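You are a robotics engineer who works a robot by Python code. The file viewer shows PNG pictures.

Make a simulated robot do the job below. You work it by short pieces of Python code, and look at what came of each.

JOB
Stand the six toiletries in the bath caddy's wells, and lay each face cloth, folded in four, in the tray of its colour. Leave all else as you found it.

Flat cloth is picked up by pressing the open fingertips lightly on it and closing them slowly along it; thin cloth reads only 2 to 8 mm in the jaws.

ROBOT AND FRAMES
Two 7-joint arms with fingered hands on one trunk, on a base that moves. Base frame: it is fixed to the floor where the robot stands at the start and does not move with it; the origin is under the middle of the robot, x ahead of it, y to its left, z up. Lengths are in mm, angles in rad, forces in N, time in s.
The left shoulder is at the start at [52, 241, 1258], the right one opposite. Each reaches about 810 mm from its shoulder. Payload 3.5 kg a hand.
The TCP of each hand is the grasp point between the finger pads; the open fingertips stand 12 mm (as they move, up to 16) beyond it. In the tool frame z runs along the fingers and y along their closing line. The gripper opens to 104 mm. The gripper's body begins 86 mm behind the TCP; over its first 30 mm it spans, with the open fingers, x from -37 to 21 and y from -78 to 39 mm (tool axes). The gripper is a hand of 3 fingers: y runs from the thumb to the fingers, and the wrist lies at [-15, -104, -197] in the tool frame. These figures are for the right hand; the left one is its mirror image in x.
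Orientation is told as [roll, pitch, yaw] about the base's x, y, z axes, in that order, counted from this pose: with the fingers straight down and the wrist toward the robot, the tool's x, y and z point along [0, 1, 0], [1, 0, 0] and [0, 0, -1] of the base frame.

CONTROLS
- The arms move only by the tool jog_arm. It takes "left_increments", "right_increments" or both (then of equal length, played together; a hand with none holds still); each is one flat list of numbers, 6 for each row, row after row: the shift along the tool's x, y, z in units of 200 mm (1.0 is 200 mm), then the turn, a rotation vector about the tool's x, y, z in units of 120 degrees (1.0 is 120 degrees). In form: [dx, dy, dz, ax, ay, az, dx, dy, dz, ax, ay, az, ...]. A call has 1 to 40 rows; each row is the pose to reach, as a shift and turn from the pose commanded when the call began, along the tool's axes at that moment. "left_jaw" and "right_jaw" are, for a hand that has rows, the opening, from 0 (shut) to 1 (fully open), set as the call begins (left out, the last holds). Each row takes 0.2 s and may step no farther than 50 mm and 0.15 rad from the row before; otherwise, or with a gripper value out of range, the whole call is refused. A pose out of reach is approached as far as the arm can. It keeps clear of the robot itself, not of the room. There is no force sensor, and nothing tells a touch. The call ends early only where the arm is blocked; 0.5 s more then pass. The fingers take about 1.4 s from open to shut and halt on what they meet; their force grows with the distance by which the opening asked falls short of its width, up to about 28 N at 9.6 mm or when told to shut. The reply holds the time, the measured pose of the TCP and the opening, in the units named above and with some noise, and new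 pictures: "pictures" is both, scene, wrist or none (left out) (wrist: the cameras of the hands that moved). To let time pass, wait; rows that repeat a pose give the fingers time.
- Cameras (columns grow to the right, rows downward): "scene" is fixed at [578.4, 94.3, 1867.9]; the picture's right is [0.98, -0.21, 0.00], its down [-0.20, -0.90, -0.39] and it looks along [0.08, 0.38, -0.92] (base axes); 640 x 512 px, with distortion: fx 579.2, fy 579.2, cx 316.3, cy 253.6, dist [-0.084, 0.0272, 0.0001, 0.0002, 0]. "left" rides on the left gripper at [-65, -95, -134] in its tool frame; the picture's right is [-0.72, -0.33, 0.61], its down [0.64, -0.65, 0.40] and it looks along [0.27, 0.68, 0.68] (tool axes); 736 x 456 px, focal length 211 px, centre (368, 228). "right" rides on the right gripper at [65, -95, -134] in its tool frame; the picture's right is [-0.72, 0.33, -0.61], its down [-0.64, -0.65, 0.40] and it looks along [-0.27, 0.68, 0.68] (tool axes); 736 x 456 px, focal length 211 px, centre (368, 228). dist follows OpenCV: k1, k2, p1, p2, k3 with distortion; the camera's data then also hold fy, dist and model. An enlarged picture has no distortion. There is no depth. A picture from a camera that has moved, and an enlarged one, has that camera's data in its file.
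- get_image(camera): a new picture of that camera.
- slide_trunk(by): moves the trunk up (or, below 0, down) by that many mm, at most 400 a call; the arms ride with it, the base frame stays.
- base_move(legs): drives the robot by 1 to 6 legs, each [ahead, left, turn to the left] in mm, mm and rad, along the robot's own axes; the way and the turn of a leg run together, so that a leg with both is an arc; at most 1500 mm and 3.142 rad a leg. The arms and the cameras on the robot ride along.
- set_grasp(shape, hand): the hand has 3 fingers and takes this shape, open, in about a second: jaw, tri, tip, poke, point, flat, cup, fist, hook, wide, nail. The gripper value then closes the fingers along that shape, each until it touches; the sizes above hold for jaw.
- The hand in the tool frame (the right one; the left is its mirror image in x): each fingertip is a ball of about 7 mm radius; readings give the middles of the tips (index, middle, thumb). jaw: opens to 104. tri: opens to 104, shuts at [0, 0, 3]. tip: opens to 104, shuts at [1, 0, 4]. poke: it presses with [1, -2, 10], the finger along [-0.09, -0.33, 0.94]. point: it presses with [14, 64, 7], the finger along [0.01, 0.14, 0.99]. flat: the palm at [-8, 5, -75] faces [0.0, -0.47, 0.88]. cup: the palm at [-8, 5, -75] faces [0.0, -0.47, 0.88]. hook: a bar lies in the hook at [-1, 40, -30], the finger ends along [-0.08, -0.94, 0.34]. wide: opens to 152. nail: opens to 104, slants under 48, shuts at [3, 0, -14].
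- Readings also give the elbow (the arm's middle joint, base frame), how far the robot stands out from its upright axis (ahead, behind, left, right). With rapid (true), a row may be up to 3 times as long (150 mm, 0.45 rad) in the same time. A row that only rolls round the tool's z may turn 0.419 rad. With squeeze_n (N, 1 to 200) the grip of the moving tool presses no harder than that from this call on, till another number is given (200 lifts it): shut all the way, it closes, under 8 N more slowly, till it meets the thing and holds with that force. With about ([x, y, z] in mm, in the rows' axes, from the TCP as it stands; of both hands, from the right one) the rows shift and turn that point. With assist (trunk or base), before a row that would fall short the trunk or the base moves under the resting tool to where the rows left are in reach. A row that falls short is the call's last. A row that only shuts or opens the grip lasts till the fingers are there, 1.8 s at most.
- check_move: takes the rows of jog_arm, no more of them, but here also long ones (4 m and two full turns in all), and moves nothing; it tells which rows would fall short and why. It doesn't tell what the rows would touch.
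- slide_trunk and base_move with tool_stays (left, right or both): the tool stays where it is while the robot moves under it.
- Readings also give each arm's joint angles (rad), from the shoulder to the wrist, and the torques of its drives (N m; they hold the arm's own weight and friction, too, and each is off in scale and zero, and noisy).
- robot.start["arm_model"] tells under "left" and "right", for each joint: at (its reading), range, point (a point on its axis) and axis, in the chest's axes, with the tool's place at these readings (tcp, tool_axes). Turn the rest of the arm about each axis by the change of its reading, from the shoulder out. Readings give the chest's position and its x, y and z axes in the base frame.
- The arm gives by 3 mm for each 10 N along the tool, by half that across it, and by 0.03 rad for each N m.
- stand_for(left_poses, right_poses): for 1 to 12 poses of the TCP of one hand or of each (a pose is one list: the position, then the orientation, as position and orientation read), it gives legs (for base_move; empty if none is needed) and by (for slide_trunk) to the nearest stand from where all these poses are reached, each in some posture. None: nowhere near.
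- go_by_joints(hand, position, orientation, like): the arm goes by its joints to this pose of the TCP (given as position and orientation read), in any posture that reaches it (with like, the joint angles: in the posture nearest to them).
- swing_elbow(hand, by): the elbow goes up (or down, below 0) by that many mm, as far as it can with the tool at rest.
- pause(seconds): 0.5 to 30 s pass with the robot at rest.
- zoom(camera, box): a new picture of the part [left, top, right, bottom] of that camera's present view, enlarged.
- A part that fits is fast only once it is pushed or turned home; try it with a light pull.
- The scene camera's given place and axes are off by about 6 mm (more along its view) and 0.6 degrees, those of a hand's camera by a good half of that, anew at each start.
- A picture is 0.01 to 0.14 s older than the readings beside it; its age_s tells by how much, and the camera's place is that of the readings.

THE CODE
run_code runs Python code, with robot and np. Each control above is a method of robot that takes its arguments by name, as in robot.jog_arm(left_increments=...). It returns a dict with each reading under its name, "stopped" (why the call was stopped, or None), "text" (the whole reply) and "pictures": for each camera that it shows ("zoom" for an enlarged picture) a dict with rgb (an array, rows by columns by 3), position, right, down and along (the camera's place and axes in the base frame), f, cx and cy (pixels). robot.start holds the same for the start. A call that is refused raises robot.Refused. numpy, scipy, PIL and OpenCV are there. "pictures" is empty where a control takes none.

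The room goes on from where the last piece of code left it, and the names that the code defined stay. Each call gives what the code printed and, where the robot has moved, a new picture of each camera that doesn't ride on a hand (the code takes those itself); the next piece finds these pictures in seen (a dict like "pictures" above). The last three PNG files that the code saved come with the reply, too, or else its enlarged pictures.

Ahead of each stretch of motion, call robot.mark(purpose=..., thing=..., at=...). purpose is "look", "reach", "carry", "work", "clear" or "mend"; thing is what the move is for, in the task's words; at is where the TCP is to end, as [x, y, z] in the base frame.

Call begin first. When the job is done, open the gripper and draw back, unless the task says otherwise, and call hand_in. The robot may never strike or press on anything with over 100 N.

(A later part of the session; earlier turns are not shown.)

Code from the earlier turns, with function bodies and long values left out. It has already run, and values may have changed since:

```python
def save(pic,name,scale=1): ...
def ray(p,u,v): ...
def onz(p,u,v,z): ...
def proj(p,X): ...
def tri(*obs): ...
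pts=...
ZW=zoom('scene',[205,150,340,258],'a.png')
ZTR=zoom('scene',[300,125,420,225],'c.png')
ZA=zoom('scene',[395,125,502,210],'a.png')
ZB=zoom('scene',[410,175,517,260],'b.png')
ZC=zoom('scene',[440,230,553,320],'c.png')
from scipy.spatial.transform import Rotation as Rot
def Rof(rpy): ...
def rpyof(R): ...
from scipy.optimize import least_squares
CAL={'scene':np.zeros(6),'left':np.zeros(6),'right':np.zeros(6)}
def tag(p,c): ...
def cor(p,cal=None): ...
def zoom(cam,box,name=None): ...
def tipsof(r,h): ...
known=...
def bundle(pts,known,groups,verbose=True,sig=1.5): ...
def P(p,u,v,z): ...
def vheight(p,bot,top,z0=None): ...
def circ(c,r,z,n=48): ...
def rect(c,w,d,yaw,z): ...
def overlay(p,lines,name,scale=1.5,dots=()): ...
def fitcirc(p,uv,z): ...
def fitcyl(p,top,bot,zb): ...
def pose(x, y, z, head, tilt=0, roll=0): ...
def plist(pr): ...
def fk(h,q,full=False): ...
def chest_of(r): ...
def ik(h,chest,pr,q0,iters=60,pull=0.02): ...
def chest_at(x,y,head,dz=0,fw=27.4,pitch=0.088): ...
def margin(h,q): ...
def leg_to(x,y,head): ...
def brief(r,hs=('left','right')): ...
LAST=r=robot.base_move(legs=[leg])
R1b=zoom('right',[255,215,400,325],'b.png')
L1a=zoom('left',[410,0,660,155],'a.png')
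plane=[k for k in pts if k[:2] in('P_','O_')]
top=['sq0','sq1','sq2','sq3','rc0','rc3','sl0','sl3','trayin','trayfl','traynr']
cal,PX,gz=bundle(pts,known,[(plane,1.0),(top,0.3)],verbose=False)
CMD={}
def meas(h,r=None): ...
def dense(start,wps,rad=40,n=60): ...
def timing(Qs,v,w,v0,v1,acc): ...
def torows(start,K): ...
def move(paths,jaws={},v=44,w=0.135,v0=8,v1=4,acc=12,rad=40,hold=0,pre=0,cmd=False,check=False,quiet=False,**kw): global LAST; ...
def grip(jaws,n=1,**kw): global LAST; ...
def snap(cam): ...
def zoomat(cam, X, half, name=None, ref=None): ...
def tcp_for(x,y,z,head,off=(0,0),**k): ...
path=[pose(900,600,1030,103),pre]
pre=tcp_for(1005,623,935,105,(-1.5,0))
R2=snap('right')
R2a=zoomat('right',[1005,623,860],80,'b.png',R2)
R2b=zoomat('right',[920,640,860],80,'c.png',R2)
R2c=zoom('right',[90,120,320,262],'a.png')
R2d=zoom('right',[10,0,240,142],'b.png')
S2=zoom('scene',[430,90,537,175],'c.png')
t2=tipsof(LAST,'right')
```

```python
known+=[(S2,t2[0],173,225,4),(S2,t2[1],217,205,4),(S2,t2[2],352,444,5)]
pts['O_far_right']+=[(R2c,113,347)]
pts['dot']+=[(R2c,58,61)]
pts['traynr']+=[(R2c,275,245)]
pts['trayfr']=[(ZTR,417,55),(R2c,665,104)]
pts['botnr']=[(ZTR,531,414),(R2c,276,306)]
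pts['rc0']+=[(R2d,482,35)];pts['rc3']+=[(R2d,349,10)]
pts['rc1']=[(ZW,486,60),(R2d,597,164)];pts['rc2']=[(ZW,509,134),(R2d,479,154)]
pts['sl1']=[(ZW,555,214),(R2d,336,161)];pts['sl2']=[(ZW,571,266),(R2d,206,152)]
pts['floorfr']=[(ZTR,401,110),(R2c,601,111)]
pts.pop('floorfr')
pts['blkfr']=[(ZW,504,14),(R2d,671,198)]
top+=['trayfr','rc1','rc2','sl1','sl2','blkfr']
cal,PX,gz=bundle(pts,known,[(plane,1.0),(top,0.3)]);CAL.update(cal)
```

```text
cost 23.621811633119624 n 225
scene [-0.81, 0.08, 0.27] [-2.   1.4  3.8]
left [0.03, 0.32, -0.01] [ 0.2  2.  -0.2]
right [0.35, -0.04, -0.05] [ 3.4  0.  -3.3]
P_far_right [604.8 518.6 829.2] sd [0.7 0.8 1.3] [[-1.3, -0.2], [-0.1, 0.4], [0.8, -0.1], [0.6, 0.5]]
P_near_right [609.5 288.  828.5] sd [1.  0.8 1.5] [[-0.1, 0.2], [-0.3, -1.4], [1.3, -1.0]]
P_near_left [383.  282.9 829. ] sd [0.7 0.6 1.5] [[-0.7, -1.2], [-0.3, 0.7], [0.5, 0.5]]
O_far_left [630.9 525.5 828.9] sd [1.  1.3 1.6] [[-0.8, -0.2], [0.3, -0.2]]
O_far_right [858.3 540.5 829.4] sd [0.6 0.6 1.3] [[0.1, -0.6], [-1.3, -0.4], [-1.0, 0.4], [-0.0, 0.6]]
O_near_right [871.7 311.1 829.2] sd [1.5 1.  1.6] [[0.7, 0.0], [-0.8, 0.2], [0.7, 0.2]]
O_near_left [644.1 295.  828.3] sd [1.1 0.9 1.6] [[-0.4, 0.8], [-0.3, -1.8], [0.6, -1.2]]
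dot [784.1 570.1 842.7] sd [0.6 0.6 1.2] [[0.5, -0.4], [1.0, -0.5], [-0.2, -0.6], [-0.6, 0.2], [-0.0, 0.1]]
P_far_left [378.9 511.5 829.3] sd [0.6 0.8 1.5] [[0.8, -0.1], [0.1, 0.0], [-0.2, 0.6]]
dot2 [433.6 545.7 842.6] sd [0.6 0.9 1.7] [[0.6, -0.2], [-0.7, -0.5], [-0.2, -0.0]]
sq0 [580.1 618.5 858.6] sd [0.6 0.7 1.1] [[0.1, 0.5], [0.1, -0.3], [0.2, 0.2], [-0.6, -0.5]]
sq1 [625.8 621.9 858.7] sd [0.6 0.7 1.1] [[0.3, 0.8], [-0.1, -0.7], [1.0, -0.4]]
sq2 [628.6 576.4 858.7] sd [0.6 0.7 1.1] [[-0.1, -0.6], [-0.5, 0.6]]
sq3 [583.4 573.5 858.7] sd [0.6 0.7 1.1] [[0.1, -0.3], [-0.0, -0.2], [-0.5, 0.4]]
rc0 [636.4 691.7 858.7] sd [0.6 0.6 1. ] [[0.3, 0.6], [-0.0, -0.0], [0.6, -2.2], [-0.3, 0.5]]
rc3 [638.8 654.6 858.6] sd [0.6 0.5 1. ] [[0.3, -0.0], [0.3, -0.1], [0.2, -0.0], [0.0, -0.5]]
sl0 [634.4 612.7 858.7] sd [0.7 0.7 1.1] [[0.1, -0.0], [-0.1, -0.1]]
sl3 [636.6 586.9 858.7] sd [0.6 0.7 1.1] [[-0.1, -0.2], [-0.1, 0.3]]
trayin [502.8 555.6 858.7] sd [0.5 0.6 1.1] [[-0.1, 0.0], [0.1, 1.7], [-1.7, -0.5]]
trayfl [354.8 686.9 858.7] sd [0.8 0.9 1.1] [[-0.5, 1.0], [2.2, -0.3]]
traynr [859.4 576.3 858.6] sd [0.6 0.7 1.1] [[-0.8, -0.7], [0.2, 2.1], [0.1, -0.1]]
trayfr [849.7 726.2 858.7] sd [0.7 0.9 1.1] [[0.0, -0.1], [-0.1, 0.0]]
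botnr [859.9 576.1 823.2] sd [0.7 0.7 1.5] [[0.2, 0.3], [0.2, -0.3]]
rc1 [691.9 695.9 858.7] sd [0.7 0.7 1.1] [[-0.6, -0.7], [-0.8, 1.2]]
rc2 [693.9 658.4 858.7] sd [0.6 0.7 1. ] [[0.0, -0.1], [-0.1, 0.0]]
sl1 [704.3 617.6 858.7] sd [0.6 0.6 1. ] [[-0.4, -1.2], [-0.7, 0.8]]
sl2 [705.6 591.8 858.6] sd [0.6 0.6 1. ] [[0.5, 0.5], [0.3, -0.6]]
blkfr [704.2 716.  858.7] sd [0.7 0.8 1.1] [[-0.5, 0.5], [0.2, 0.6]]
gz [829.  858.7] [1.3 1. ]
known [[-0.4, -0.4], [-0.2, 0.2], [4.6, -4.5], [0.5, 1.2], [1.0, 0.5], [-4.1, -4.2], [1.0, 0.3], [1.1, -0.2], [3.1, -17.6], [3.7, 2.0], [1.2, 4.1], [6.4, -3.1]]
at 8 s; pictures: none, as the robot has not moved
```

```python
ZT=823.5;ZC_=858.7
def refit():
    global OB,WELL
    OB={};WELL={}
    for n,p,t,b in (('jar',ZA,[(354,195),(430,132),(519,200),(440,271),(375,150),(495,154)],[(315,292),(325,328),(360,356),(400,365),(440,356),(465,335)]),
        ('pink',ZB,[(178,245),(212,216),(249,246),(214,276)],[(95,385),(101,410),(122,430),(150,436),(180,429),(195,414)]),
        ('yellow',ZC,[(509,88),(552,48),(601,90),(558,128)],[(362,222),(372,255),(400,282),(435,291),(465,285),(485,270)])):
        x,e=fitcyl(p,t,b,ZT+2);OB[n]=dict(c=x[:2],h=x[2]-ZT,rt=x[3],r=x[4]);print(n,x,round(e,2))
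    for n,p,h,c in (('alg',ZA,79,[(100,156),(207,120),(261,210),(150,252)]),('soap',ZB,68,[(372,125),(406,90),(562,209),(524,249)]),('pol',ZC,102,[(92,279),(139,203),(278,286),(227,361)])):
        X=np.array([P(p,u,v,ZT+h) for u,v in c]);print(n,X.mean(0),np.linalg.norm(X-np.roll(X,-1,0),axis=1),np.degrees(np.arctan2(*(X[1]-X[0]+X[2]-X[3])[[1,0]])),np.degrees(np.arctan2(*(X[2]-X[1]+X[3]-X[0])[[1,0]])))
        OB[n]=dict(c=X.mean(0)[:2],h=h)
    for n,c in dict(pol=[(359,92),(486,60),(509,134),(382,167)],alg=[(260,269),(367,240),(396,337),(288,365)],soap=[(392,256),(555,214),(571,266),(410,310)]).items():
        X=np.array([P(ZW,u,v,ZC_) for u,v in c]);d=np.linalg.norm(X-np.roll(X,-1,0),axis=1);print('well',n,X.mean(0),d,np.degrees(np.arctan2(*(X[1]-X[0]+X[2]-X[3])[[1,0]])))
        WELL[n]=dict(c=X.mean(0)[:2],w=(d[0]+d[2])/2,d=(d[1]+d[3])/2)
    for n,c in dict(jar=[(97,350),(244,340),(172,278),(168,410)],yellow=[(63,197),(186,190),(127,139),(123,249)],pink=[(231,157),(325,151),(279,112),(277,195)]).items():
        x,e=fitcirc(ZW,c,ZC_);print('well',n,x);WELL[n]=dict(c=x[:2],r=x[2])
refit()
CY=np.degrees(np.arctan2(*(PX['trayfr']-PX['trayfl'])[[1,0]]));print('caddy yaw',CY,np.degrees(np.arctan2(*(PX['dot']-PX['dot2'])[[1,0]])))
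def cyl_lines(c,r,zs): return [circ(c,r,z) for z in zs]
def box_lines(c,w,d,yaw,z0,z1):
    a=rect(c,w,d,yaw,z0);b=rect(c,w,d,yaw,z1);return [a,b]+[np.array([a[i],b[i]]) for i in range(4)]
o=OB['jar'];overlay(R2a,cyl_lines(o['c'],o['r'],[ZT,ZT+o['h']]),'a.png')
overlay(R2b,box_lines(OB['alg']['c'],41.5,41.5,9.5,ZT,ZT+79),'b.png')
def well_lines(): return [circ(w['c'],w['r'],ZC_) if 'r' in w else rect(w['c'],w['w'],w['d'],CY,ZC_) for w in WELL.values()]
overlay(R1b,well_lines(),'c.png')
```

```text
jar [1000.8  619.7  887.9   27.3   27.9] 0.57
pink [902.8 489.5 932.9  10.5  17.7] 0.45
yellow [1038.8  393.3  948.4   13.9   23.3] 0.52
alg [913.6 636.4 902.5] [39.  37.8 40.7 39.1] 9.348012486827985 -80.36780676905735
soap [1004.5  516.1  891.5] [17.8 62.4 19.8 62.3] 33.24703631232674 -57.179167329756
pol [913.6 364.2 925.5] [30.6 49.1 30.8 47.5] 41.830860555364026 -47.0154600891666
well pol [665.2 675.1 858.7] [55.9 37.3 55.4 37.6] 3.767716659674263
well alg [604.4 597.6 858.7] [45.8 46.2 45.4 45.5] 3.9343900049030394
well soap [670.2 602.2 858.7] [70.1 25.  69.  26. ] 3.9442245534380116
well jar [538.4 593.4  29.8]
well yellow [531.5 665.7  25.8]
well pink [597.4 670.5  19.8]
caddy yaw 4.54484562649529 3.974059364875087
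at 8 s; pictures: a.png, b.png, c.png
```

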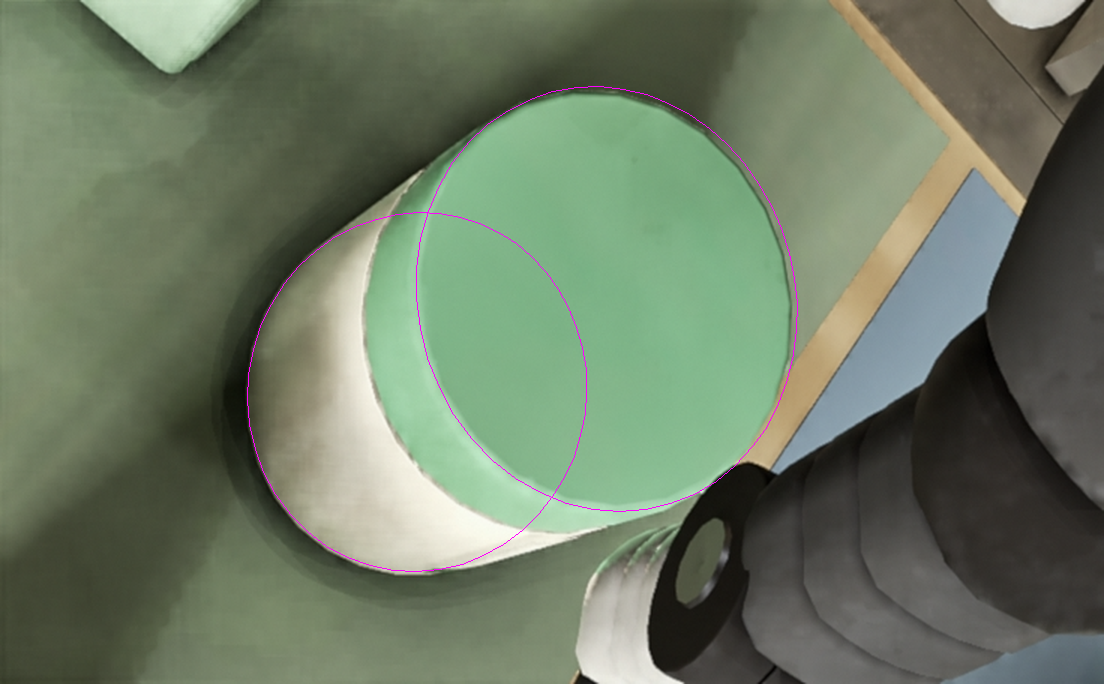

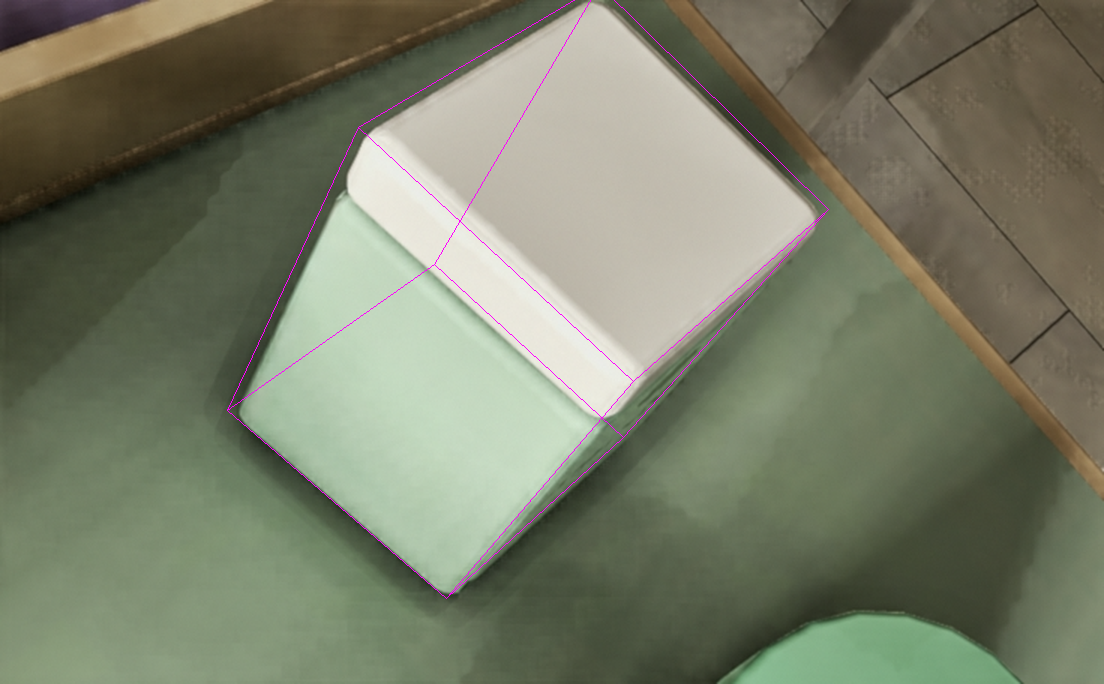

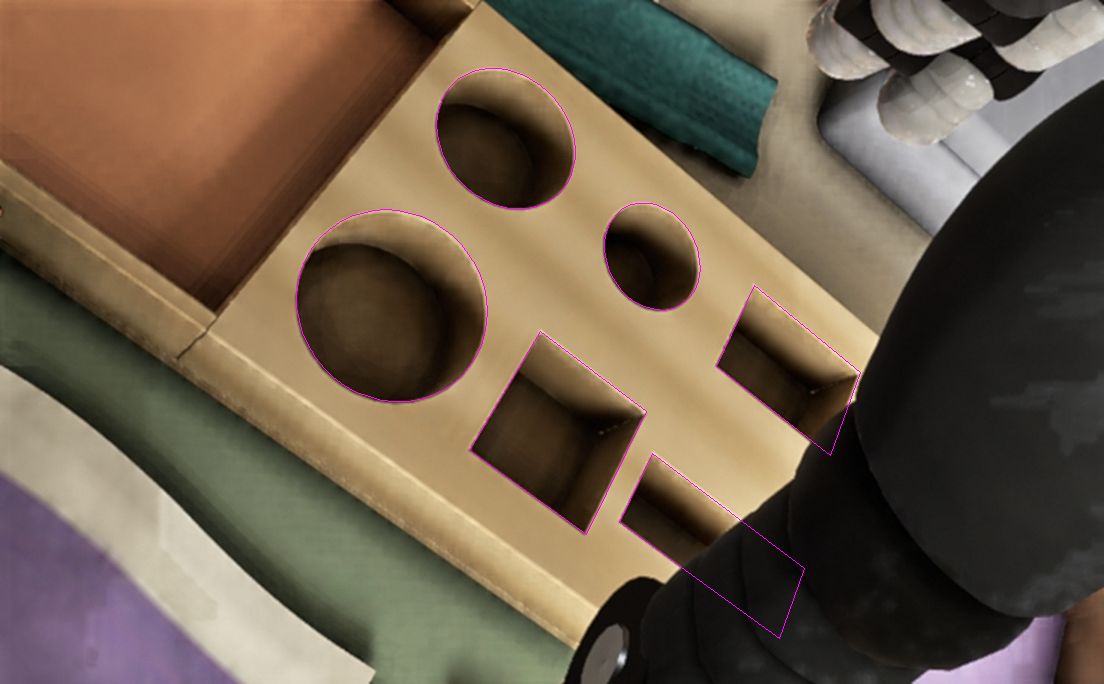

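```python
CY=3.95
def depth_under(p,X,u,v):
    o,d=ray(cor(p),u,v);t=np.dot(X[:2]-o[:2],d[:2])/np.dot(d[:2],d[:2]);return o+t*d
print('well floor',depth_under(ZW,PX['sq1'],366,275),depth_under(ZW,PX['rc1'],485,92),depth_under(R2d,PX['rc0'],483,105),'tray floor',depth_under(R2d,np.array([704.6,710,0]),653,264))
g=tcp_for(*OB['jar']['c'],881,105,(-1.5,0))
move({'right':[(g[0]+[0,0,25],g[1]),g]},v=25,rad=15)
grip({'right':0},squeeze_n=12)
G=snap('right');Ga=zoomat('right',[*OB['jar']['c'],855],75,None,G)
o=OB['jar'];overlay(Ga,cyl_lines(o['c'],o['r'],[ZT,ZT+o['h']]),'a.png')
```

```text
well floor [623.6 622.1 828.1] [691.4 696.  831.8] [636.1 691.2 833.6] tray floor [705.6 711.3 829.7]
t 9.2 stopped None base [588.3, 19.3, 1.642] chest [584.8, 54.5, 1260.0]
  right [998.1, 620.1, 880.4] [  0.1   0.  105.3] w 83.0 q [0.974, 1.026, -1.103, 1.161, 1.415, -0.674, -0.164] elbow [1055.6, 256.9, 1152.6]
["right joints allow a turn about the tool's z of: [2.094, -0.698]"]
t 11.2 stopped None base [588.3, 19.2, 1.642] chest [584.9, 54.5, 1260.0]
  right [997.9, 620.5, 880.3] [  0.1   0.  105.3] w 49.7 q [0.976, 1.025, -1.103, 1.159, 1.415, -0.675, -0.164] elbow [1057.5, 252.4, 1155.3]
  tips [[6.0, 27.0, 4.4], [-11.6, 26.4, 4.2], [0.1, -39.0, 3.5]]
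at 11 s; pictures: scene, a.png
```

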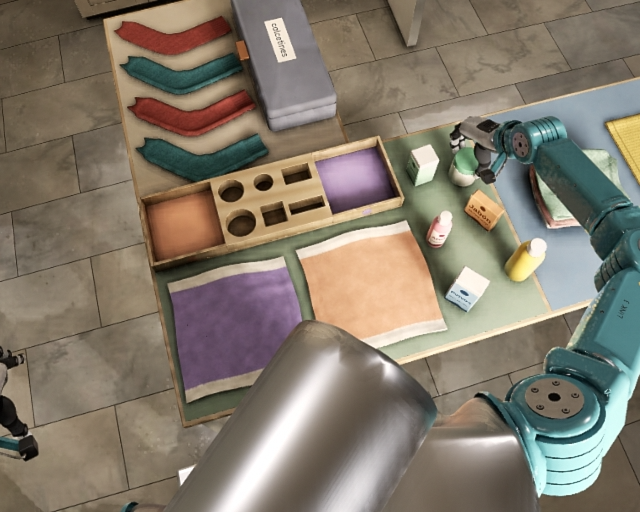

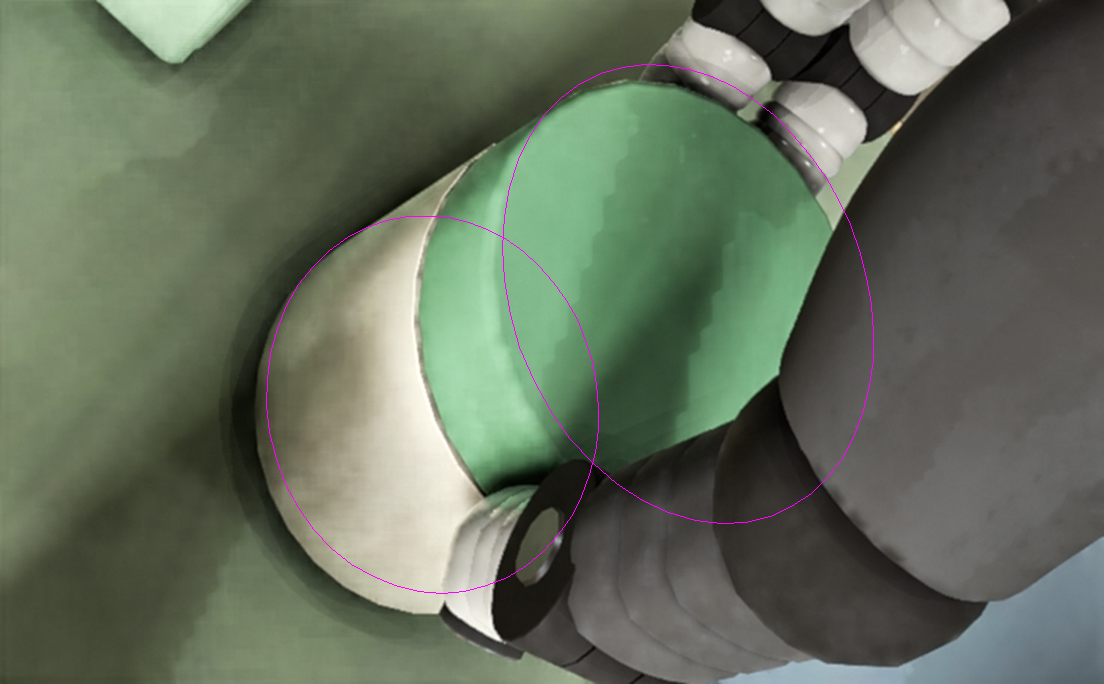

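```python
def fitc(p,uv,z,r,s=1.5):
    X=np.array([P(p,u/s-0.17,v/s-0.17,z) for u,v in uv])[:,:2]
    c0,_=fitcirc(p,[(u/s,v/s) for u,v in uv],z)
    f=least_squares(lambda x:np.linalg.norm(X-x,axis=1)-r,c0[:2]);print('free fit',c0,'fixed',f.x,'res',np.abs(f.fun).max().round(2));return f.x
c=fitc(Ga,[(257,420),(265,350),(300,283),(262,470),(290,540),(340,587),(400,611),(438,614)],ZT+1,27.9)
p,R=meas('right');HOLD=R.T@(np.r_[c,ZT]-p);print('bottom centre in tool',HOLD)
def tcp_put(xy,zbot,head,hold=None):
    _,R=pose(0,0,0,head);return np.r_[xy,zbot]-R@(HOLD if hold is None else hold),R
hov=tcp_put(WELL['jar']['c'],ZC_+8,122)
p0,R0_=meas('right')
path=[(p0+[0,0,115],R0_),(hov[0]+[0,0,60],hov[1]),hov]
move({'right':path},check=True,rad=[35,45])
```

```text
free fit [1001.6  616.4   27.9] fixed [1001.6  616.3] res 0.42
bottom centre in tool [-2.5 -5.  56.8]
17 rows: every row is in reach
right fingertips at the last pose, as now bent (base frame): [[515.0, 618.0, 917.0], [529.0, 627.0, 917.0], [555.0, 565.0, 919.0]]
at 11 s; pictures: scene
```

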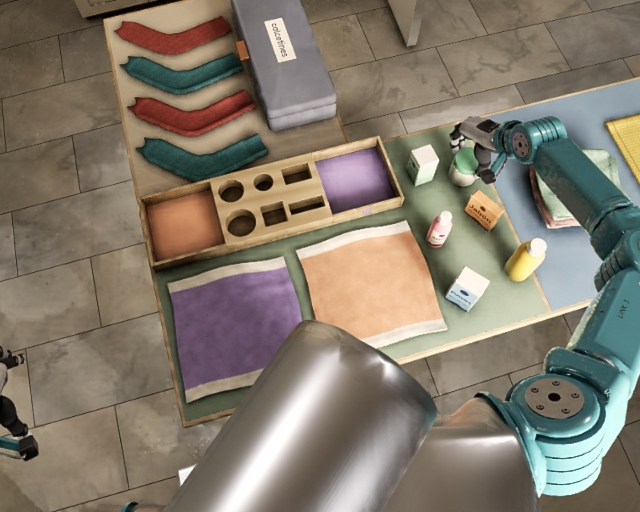

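```python
robot.mark(purpose='carry',thing='jar with the green lid',at=[float(x) for x in tcp_put(WELL['jar']['c'],831,122)[0]])
move({'right':path},rad=[35,45])
print(LAST['right_fingertips'],hov[0])
def held(): p,R=meas('right');return p+R@HOLD
B=held();print('bottom',B)
H=snap('right');Ha=zoomat('right',B+[0,0,15],75,None,H)
overlay(Ha,well_lines()+cyl_lines(B,27.9,[B[2],B[2]+64.4]),'a.png')
Hs=zoomat('scene',B,60);overlay(Hs,well_lines()+cyl_lines(B,27.9,[B[2],B[2]+64.4]),'b.png')
```

```text
t 15.0 stopped None base [588.3, 19.3, 1.642] chest [586.9, 54.8, 1260.5]
  right [533.1, 599.0, 921.6] [  0.1  -0.2 121.9] w 45.4 q [1.196, 0.204, -1.316, 1.274, 0.733, -1.026, 0.63] elbow [835.9, 365.2, 1130.1]
["right joints allow a turn about the tool's z of: [1.396, -1.047]"]
[[6.0, 26.1, 4.1], [-11.6, 26.4, 4.2], [-0.5, -37.0, 4.2]] [533.6 596.3 923.5]
bottom [537.7 596.2 864.8]
at 15 s; pictures: scene, a.png, b.png
```

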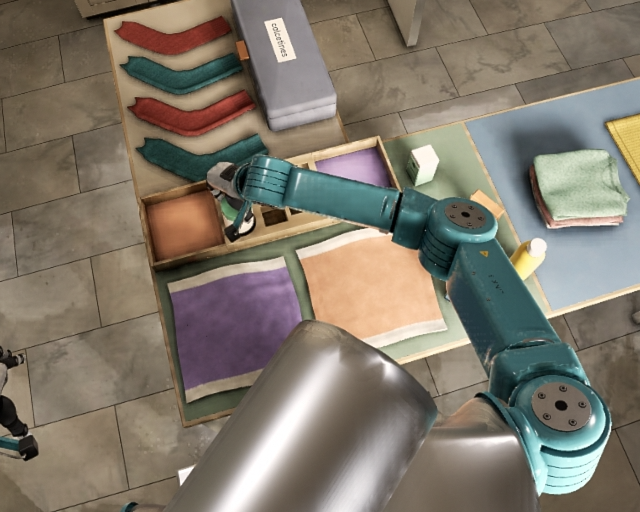

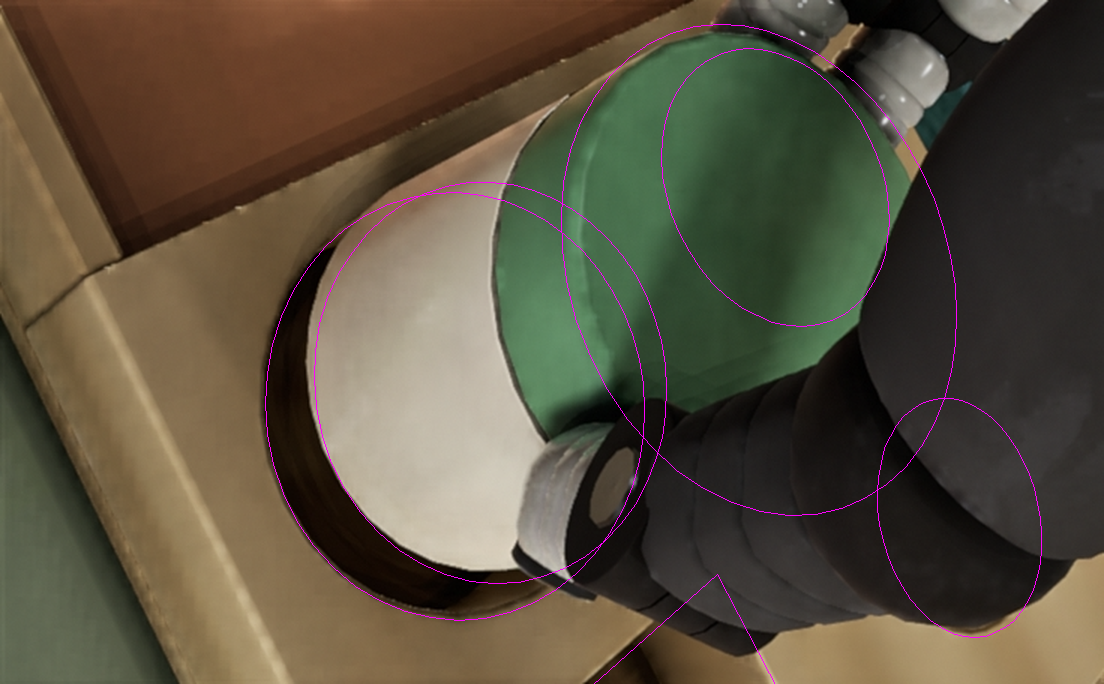

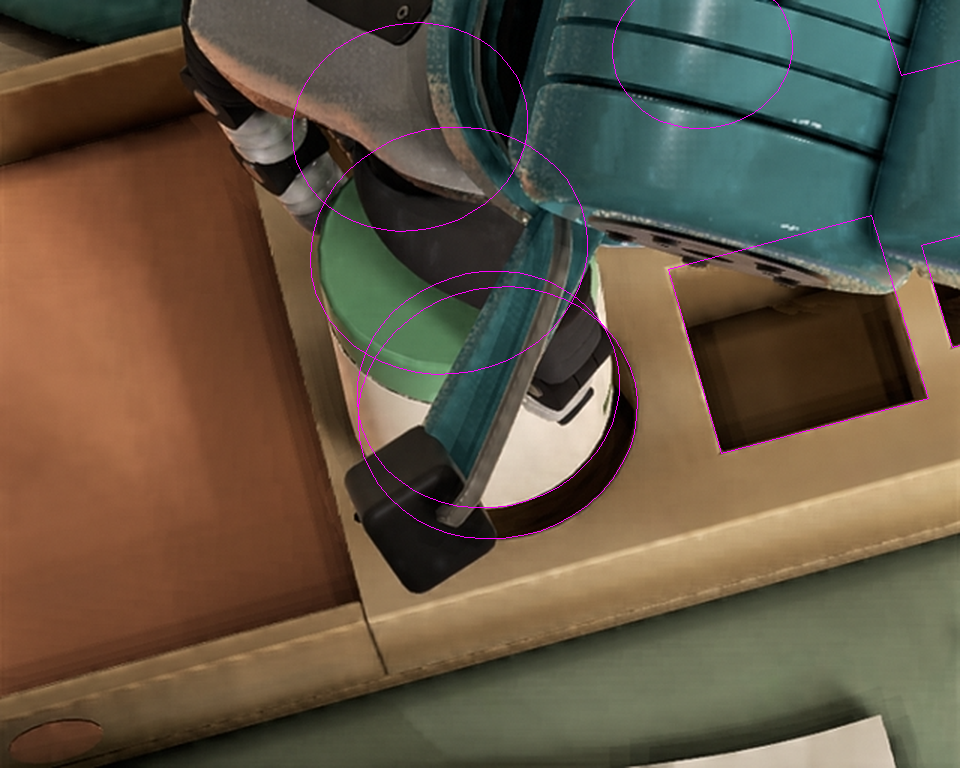

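```python
cb=fitc(Ha,[(307,345),(318,280),(345,228),(315,420),(345,492),(395,545),(450,567),(500,571)],B[2]+1,27.9)
cw=fitc(Ha,[(264,400),(280,310),(310,260),(275,480),(320,560),(390,603),(450,613),(510,609),(555,588)],ZC_,29.9)
cl=fitc(Ha,[(492,270),(500,195),(530,135),(565,97),(500,345),(520,400),(545,440)],B[2]+48,27.9)
cl0=fitc(Ga,[(415,310),(422,240),(440,200),(425,380),(450,445),(483,492),(495,145)],ZT+48,27.9)
cs=fitc(Hs,[(485,507),(530,498),(575,472),(603,435),(613,400)],B[2]+1,27.9)
print(cw-cb)
```

```text
free fit [535.6 596.2  28.7] fixed [535.6 595.2] res 0.56
free fit [538.1 593.2  29.7] fixed [538.  593.3] res 0.55
free fit [538.3 597.6  28.8] fixed [537.7 596.8] res 0.29
free fit [1000.4  616.5   27.4] fixed [1000.8  616.9] res 0.3
free fit [537.7 594.4  26.5] fixed [536.9 595.8] res 0.24
[ 2.5 -1.9]
at 15 s; pictures: none, as the robot has not moved
```

```python
p,R=meas('right');d=np.array([1.7,-2.3,0])
move({'right':[(p+d+[0,0,-2],R),(p+d+[0,0,830.5-B[2]],R)]},v=9,v0=3,v1=3,acc=4,rad=1.5)
B=held();print(B,LAST['right_fingertips'])
Ha=zoomat('right',B+[0,0,35],75)
overlay(Ha,well_lines()+cyl_lines(B,27.9,[B[2]+64.4]),'a.png')
```

```text
t 16.2 stopped None base [588.2, 19.3, 1.642] chest [586.8, 54.6, 1260.6]
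  right [533.6, 596.7, 887.8] [  0.1  -0.2 121.9] w 45.9 q [1.14, 0.194, -1.33, 1.225, 0.689, -0.96, 0.627] elbow [832.0, 356.7, 1113.9]
["right joints allow a turn about the tool's z of: [1.396, -1.047]"]
[538.2 593.9 831. ] [[6.4, 25.1, 3.4], [-11.3, 26.6, 3.5], [-0.5, -37.0, 4.2]]
at 16 s; pictures: scene, a.png
```

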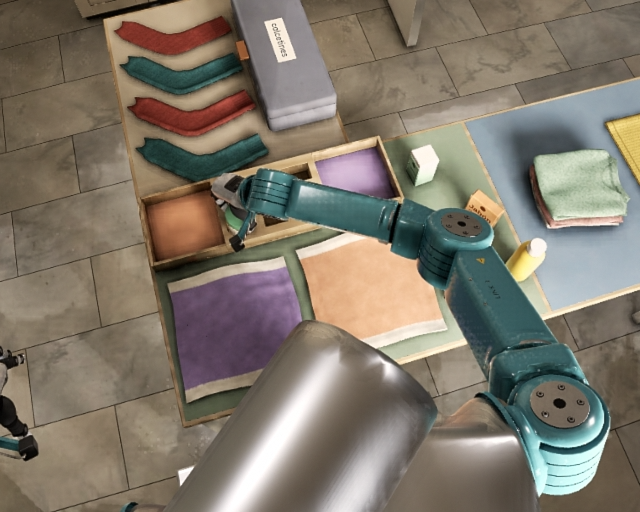

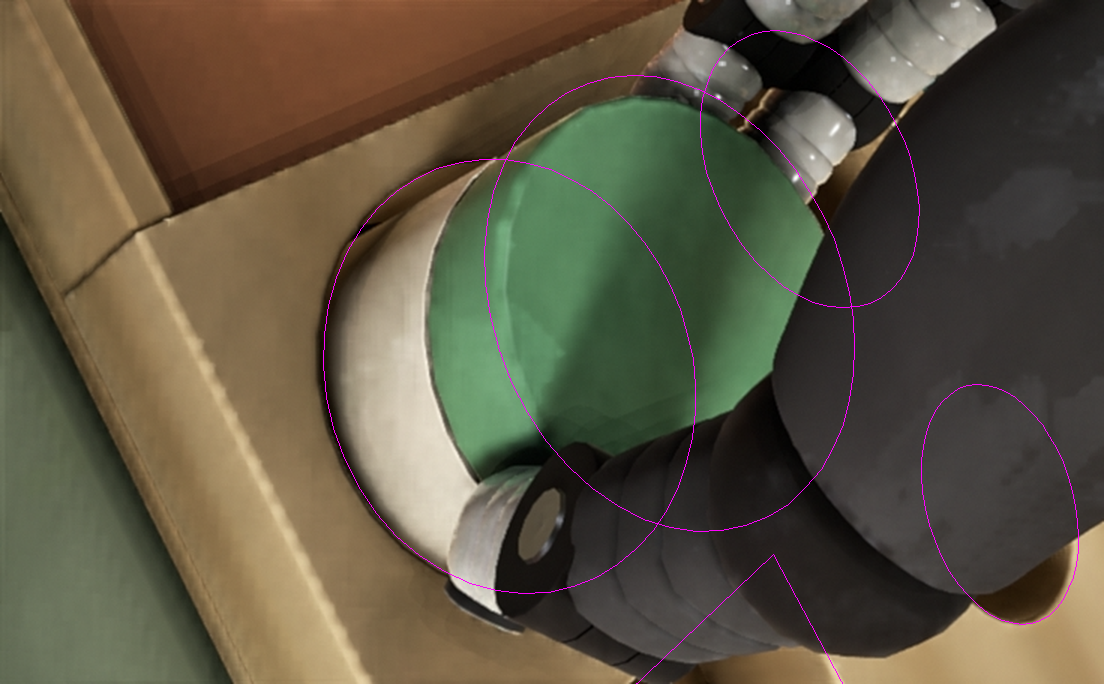

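```python
robot.mark(purpose='clear',thing='jar with the green lid',at=[534,597,950])
grip({'right':78})
p,R=meas('right')
g=tcp_for(*OB['alg']['c'],884,99.4,(-1.5,-2))
robot.mark(purpose='reach',thing='green cotton-swab box',at=[float(x) for x in g[0]])
move({'right':[(p+[0,0,75],R),(g[0]+[0,0,85],g[1]),g]},rad=[45,45],acc=10)
print(g[0])
G=zoomat('right',[*OB['alg']['c'],865],75)
overlay(G,box_lines(OB['alg']['c'],41.5,41.5,9.4,ZT,ZT+79),'a.png')
Sx=zoomat('scene',[600,630,860],130,'b.png')
```

```text
t 17.7 stopped None base [588.3, 19.3, 1.642] chest [586.9, 54.7, 1260.5]
  right [537.0, 596.3, 887.5] [  0.1  -0.2 121.9] w 77.6 q [1.14, 0.192, -1.33, 1.222, 0.689, -0.958, 0.625] elbow [832.0, 356.7, 1113.9]
  tips [[7.5, 45.7, 3.1], [-10.9, 45.7, 3.7], [0.9, -46.8, 2.7]]
t 21.2 stopped None base [588.3, 19.2, 1.642] chest [586.8, 54.8, 1260.0]
  right [910.3, 637.5, 886.9] [-0.3  0.1 99.4] w 77.5 q [1.018, 0.909, -1.141, 1.321, 0.988, -0.775, 0.387] elbow [1033.5, 280.1, 1145.3]
["right joints allow a turn about the tool's z of: [1.92, -0.873]"]
[911.8 638.1 884. ]
at 21 s; pictures: scene, a.png, b.png
```

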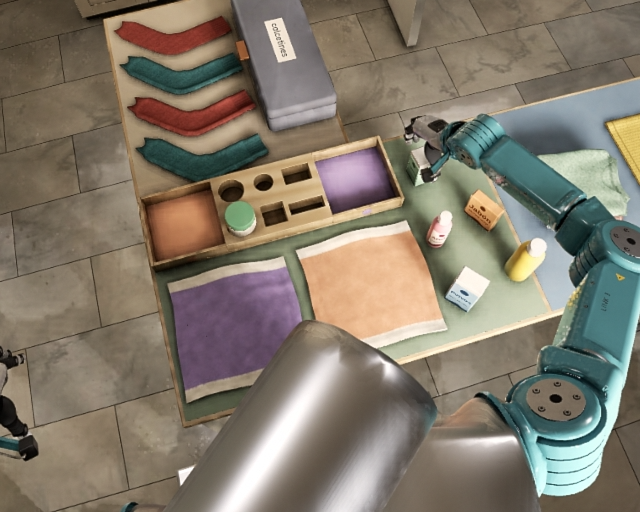

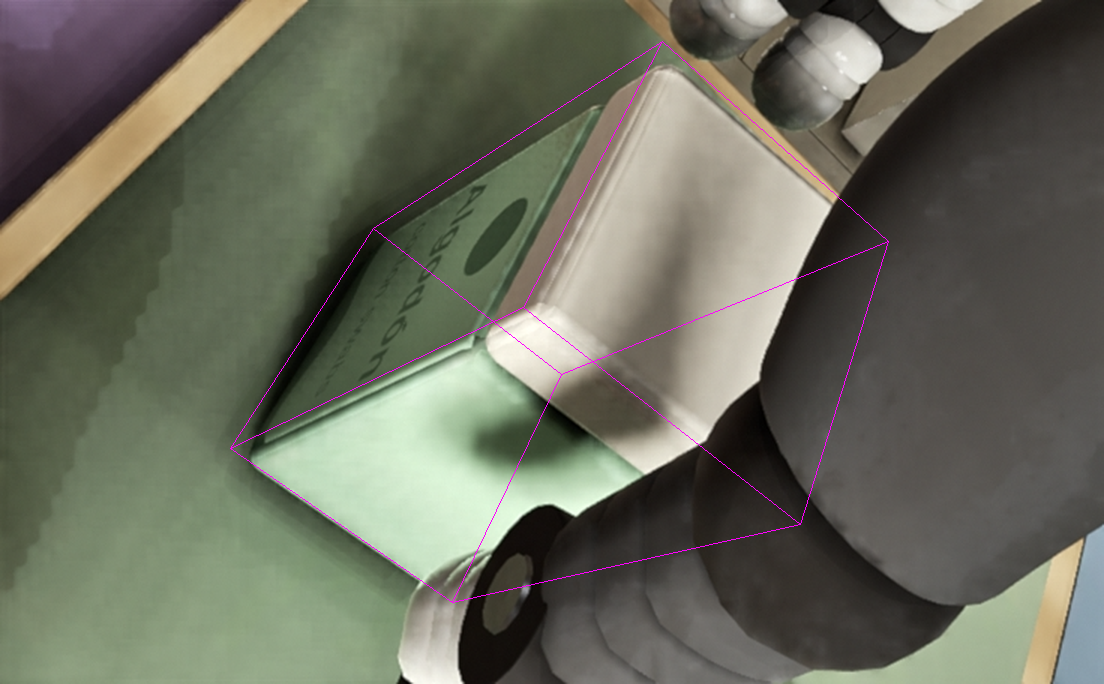

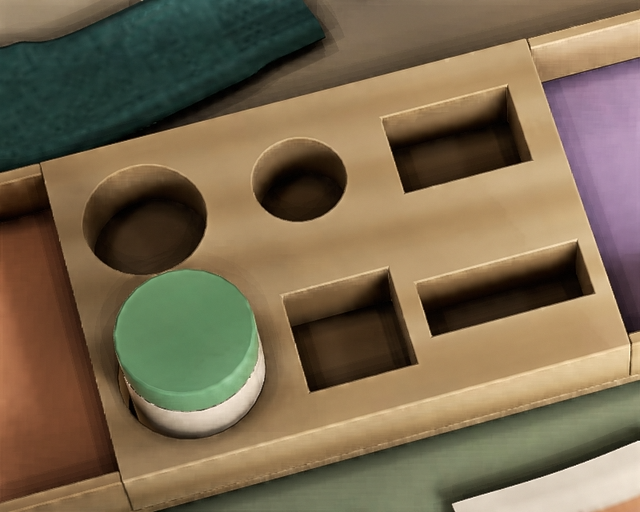

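```python
rs=[robot.get_image(camera='right') for i in range(8)]
print(rs[0].keys())
np.set_printoptions(precision=2)
for r in rs: print(r.get('time'),r.get('right_position'),r.get('right_orientation'),r['pictures']['right']['position'],r['pictures']['right']['along']*1000)
cp,cR=chest_of(LAST);T,Rt=fk('right',LAST['right_joint angles']);print(cp+cR@T)
```

```text
dict_keys(['stopped', 'text', 'taken', 'pictures'])
None None None [ 861.7  534.2 1020.1] [ 156.7  716.9 -679.3]
None None None [ 861.7  534.2 1020.1] [ 156.7  716.9 -679.3]
None None None [ 861.7  534.2 1020.1] [ 156.7  716.9 -679.3]
None None None [ 861.7  534.2 1020.1] [ 156.7  716.9 -679.3]
None None None [ 861.7  534.2 1020.1] [ 156.7  716.9 -679.3]
None None None [ 861.7  534.2 1020.1] [ 156.7  716.9 -679.3]
None None None [ 861.7  534.2 1020.1] [ 156.7  716.9 -679.3]
None None None [ 861.7  534.2 1020.1] [ 156.7  716.9 -679.3]
[912.21 639.68 886.74]
at 21 s; pictures: none, as the robot has not moved
```

```python
np.set_printoptions(precision=1)
grip({'right':0},squeeze_n=12)
G=zoomat('right',[*OB['alg']['c'],865],75)
overlay(G,box_lines([915.3,636.3],41.5,41.5,9.4,ZT,ZT+79),'a.png')
Gs=zoomat('scene',[915,636,865],70)
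overlay(Gs,box_lines([915.3,636.3],41.5,41.5,9.4,ZT,ZT+79),'b.png')
```

```text
t 23.4 stopped None base [588.3, 19.3, 1.642] chest [586.9, 54.8, 1260.0]
  right [910.2, 637.5, 887.0] [-0.3  0.1 99.5] w 36.7 q [1.018, 0.911, -1.141, 1.323, 0.988, -0.775, 0.387] elbow [1033.5, 280.1, 1145.3]
  tips [[6.2, 22.9, 4.2], [-11.2, 22.9, 3.9], [0.7, -29.3, 3.5]]
at 23 s; pictures: scene, a.png, b.png
```

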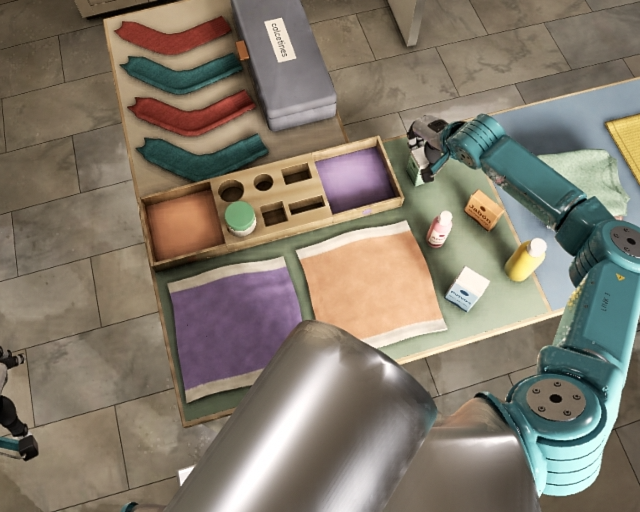

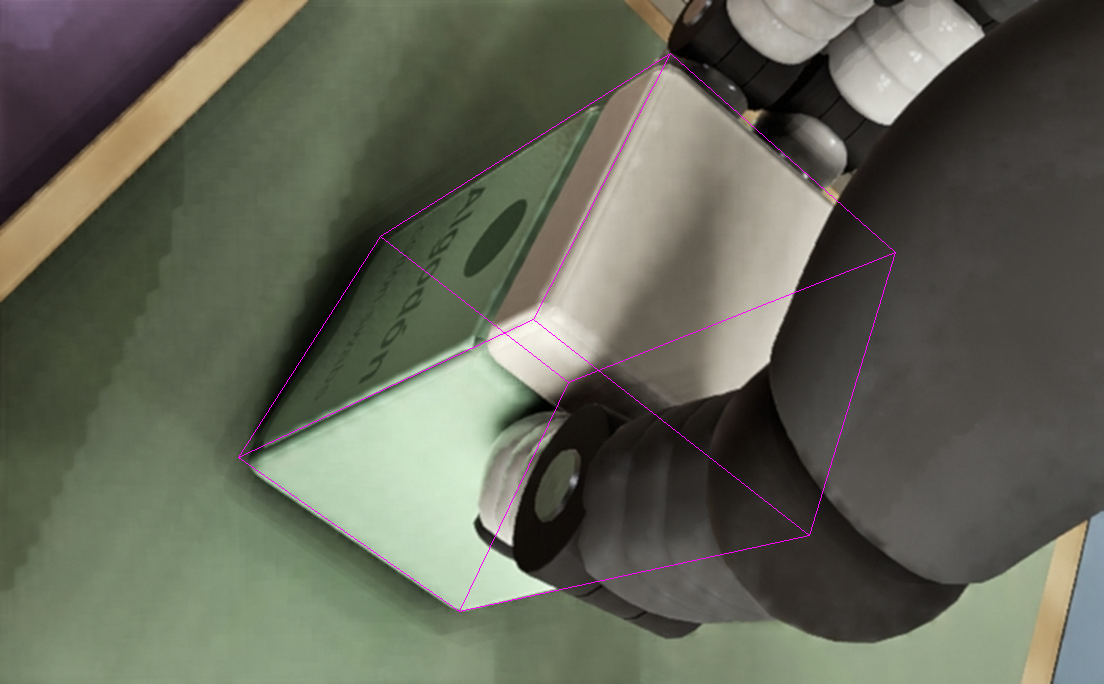

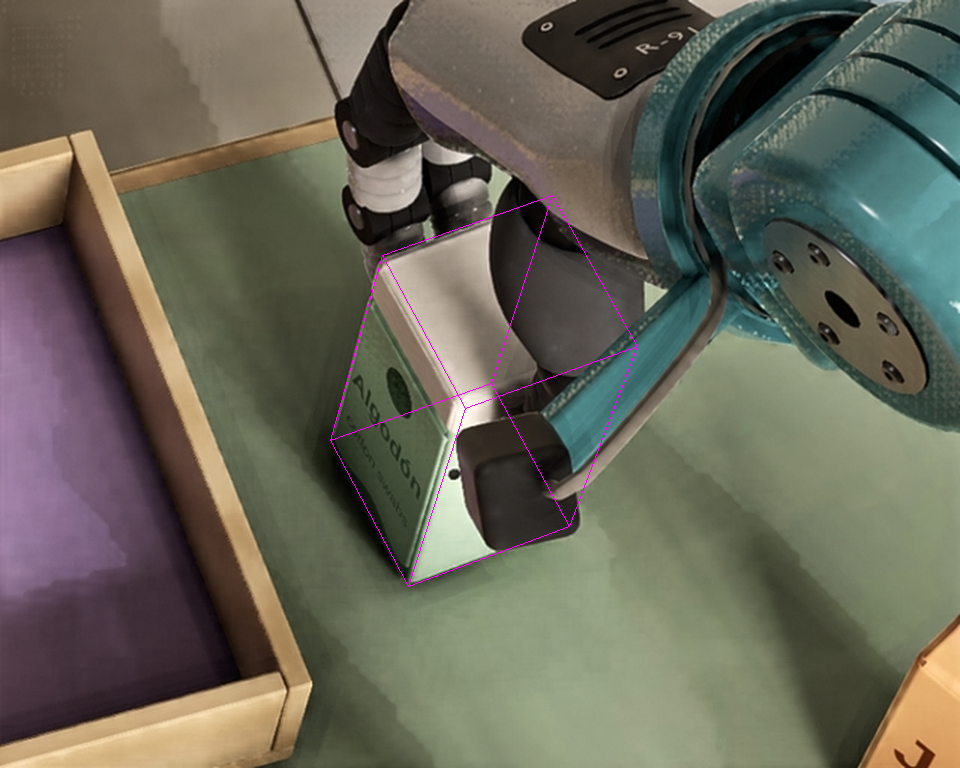

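```python
p0,R0_=meas('right');HOLD=R0_.T@(np.array([915.5,636.3,ZT])-p0);print(HOLD)
hd=99.5-9.4+CY
hov=tcp_put(WELL['alg']['c'],ZC_+8,hd)
robot.mark(purpose='carry',thing='green cotton-swab box',at=[float(x) for x in tcp_put(WELL['alg']['c'],831,hd)[0]])
move({'right':[(p0+[0,0,80],R0_),(hov[0]+[0,0,35],hov[1]),hov]},rad=[30,30])
print(LAST['right_fingertips'],hov[0])
B=held();print('bottom',B)
Ha=zoomat('right',B+[0,0,15],70)
overlay(Ha,well_lines()[1:2]+box_lines(B,41,41,CY,B[2],B[2]+79),'a.png')
Hs=zoomat('scene',B,60);overlay(Hs,well_lines()+box_lines(B,41,41,CY,B[2],B[2]+79),'b.png')
```

```text
[-4.7 -2.  63.5]
t 26.2 stopped None base [588.3, 19.3, 1.642] chest [584.2, 54.3, 1259.6]
  right [600.6, 600.2, 925.8] [-0.1 -0.1 94.3] w 36.1 q [1.155, 0.298, -1.283, 1.45, 0.501, -1.326, 1.124] elbow [866.5, 362.4, 1117.9]
["right joints allow a turn about the tool's z of: [1.222, -1.745]"]
[[4.5, 22.2, 4.4], [-10.4, 22.7, 2.7], [0.7, -29.3, 3.5]] [599.6 599.3 930.2]
bottom [605.6 598.7 862.3]
at 26 s; pictures: scene, a.png, b.png
```

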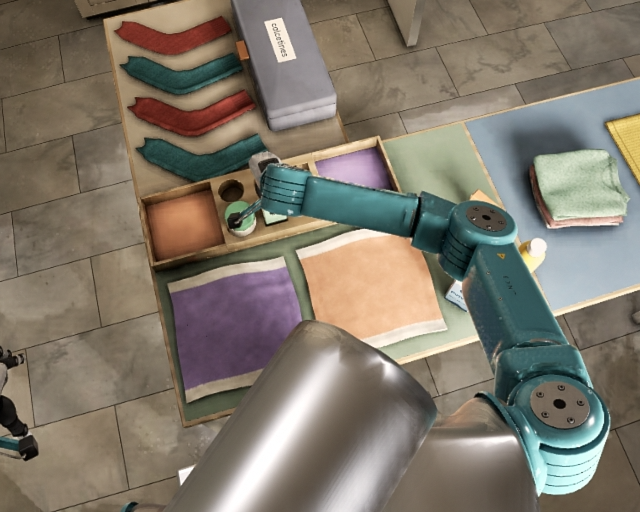

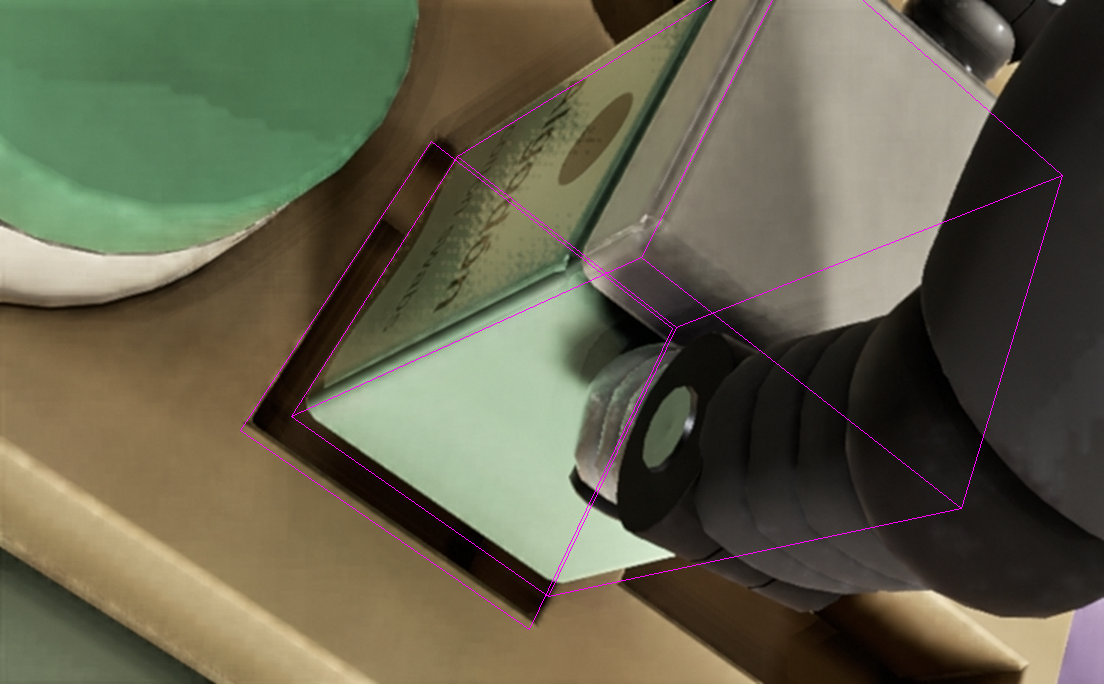

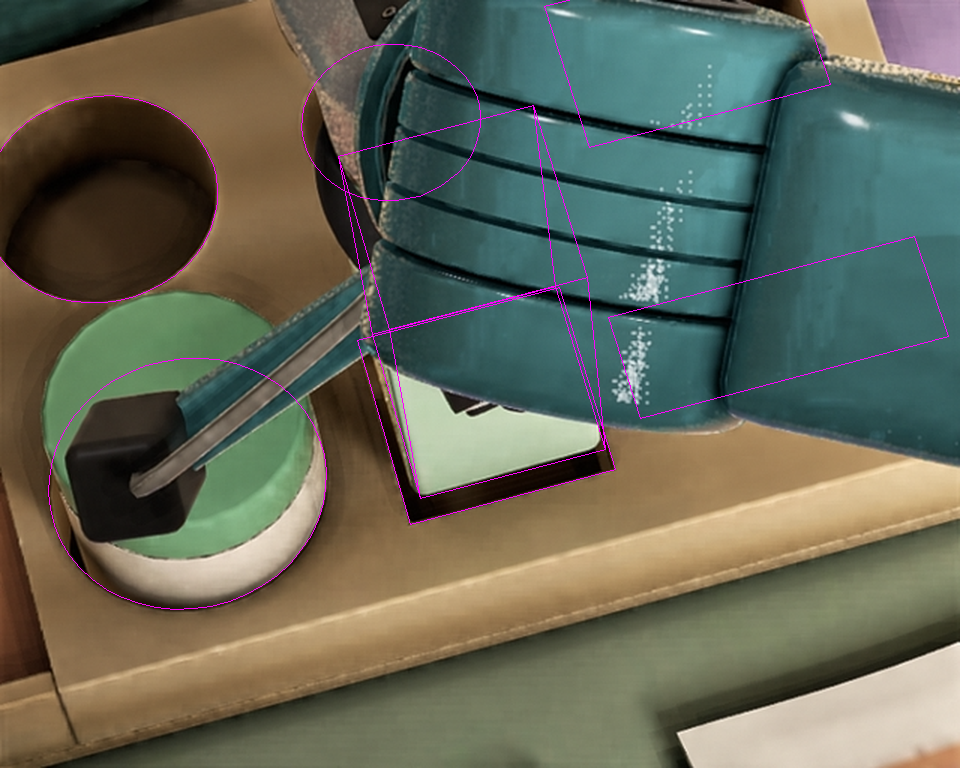

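```python
def px(u,v,s=1.5): return (u+0.5)/s-0.5-0.33,(v+0.5)/s-0.5-0.33
def px(u,v,s=1.5): return u/s-0.5,v/s-0.5
def anchor(p,obs,circs=()):
    # shift the picture's camera so that known points / rims fit
    def f(t):
        q=dict(p);q['position']=np.array(p['position'])+t;qq=cor(q);r=list(t/2.0)
        for X,(u,v) in obs: r+=list((proj(qq,X)[0]-px(u,v))/1.5)
        for c,rr,z,uv in circs:
            for u,v in uv: r.append((np.linalg.norm(onz(qq,*px(u,v),z)[:2]-c)-rr)/0.35)
        return r
    s=least_squares(f,np.zeros(3));q=dict(p);q['position']=np.array(p['position'])+s.x;print('cam shift',s.x,'res',np.abs(s.fun[3:]).max().round(1));return q
Hq=anchor(Ha,[(PX['sq0'],(434,137)),(PX['sq3'],(249,422)),(PX['sq2'],(536,622)),(PX['sl3'],(621,581)),(PX['sl2'],(1027,665)) ][:4])
for a,b in (((304,410),(421,497)),((556,586),(604,448))):
    print(tri((cor(Hq),*px(*a)),(cor(Hs),*px(*b))))
print(PX['sq3'],PX['sq2'])
for z in (863,865): print(z,[P(Hq,*px(*a),z) for a in ((304,410),(556,586),(455,156))])
```

```text
cam shift [ 0.1 -0.8 -1.2] res 1.2
(array([586.7, 576.2, 864.5]), [0.04203824895551074, 0.0420382489555392])
(array([627.1, 579.9, 862.6]), [0.03426376104989723, 0.034263761049826584])
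[583.4 573.5 858.7] [628.6 576.4 858.7]
863 [array([587. , 576.9, 863. ]), array([626.9, 579.7, 863. ]), array([583.1, 615.8, 863. ])]
865 [array([586.6, 576.1, 865. ]), array([626.1, 578.9, 865. ]), array([582.7, 614.6, 865. ])]
at 26 s; pictures: none, as the robot has not moved
```

```python
p,R=meas('right');d=np.array([-0.8,0,0])
move({'right':[(p+d+[0,0,-2],R),(p+d+[0,0,-33.3],R)]},v=9,v0=3,v1=3,acc=4,rad=1.5)
B=held();print(B,LAST['right_fingertips'])
Ha=zoomat('right',B+[0,0,40],70)
overlay(Ha,well_lines()[1:2]+box_lines(B,41,41,CY,B[2]+28,B[2]+79),'a.png')
```

```text
t 27.5 stopped None base [588.3, 19.3, 1.642] chest [585.9, 54.6, 1260.4]
  right [600.3, 599.7, 896.0] [-0.2 -0.1 93.8] w 36.0 q [1.119, 0.284, -1.321, 1.396, 0.461, -1.262, 1.157] elbow [859.6, 352.4, 1113.4]
["right joints allow a turn about the tool's z of: [1.222, -1.571]"]
[605.3 598.2 832.5] [[4.5, 22.2, 4.4], [-11.4, 23.0, 4.6], [-1.2, -29.5, 3.6]]
at 28 s; pictures: scene, a.png
```

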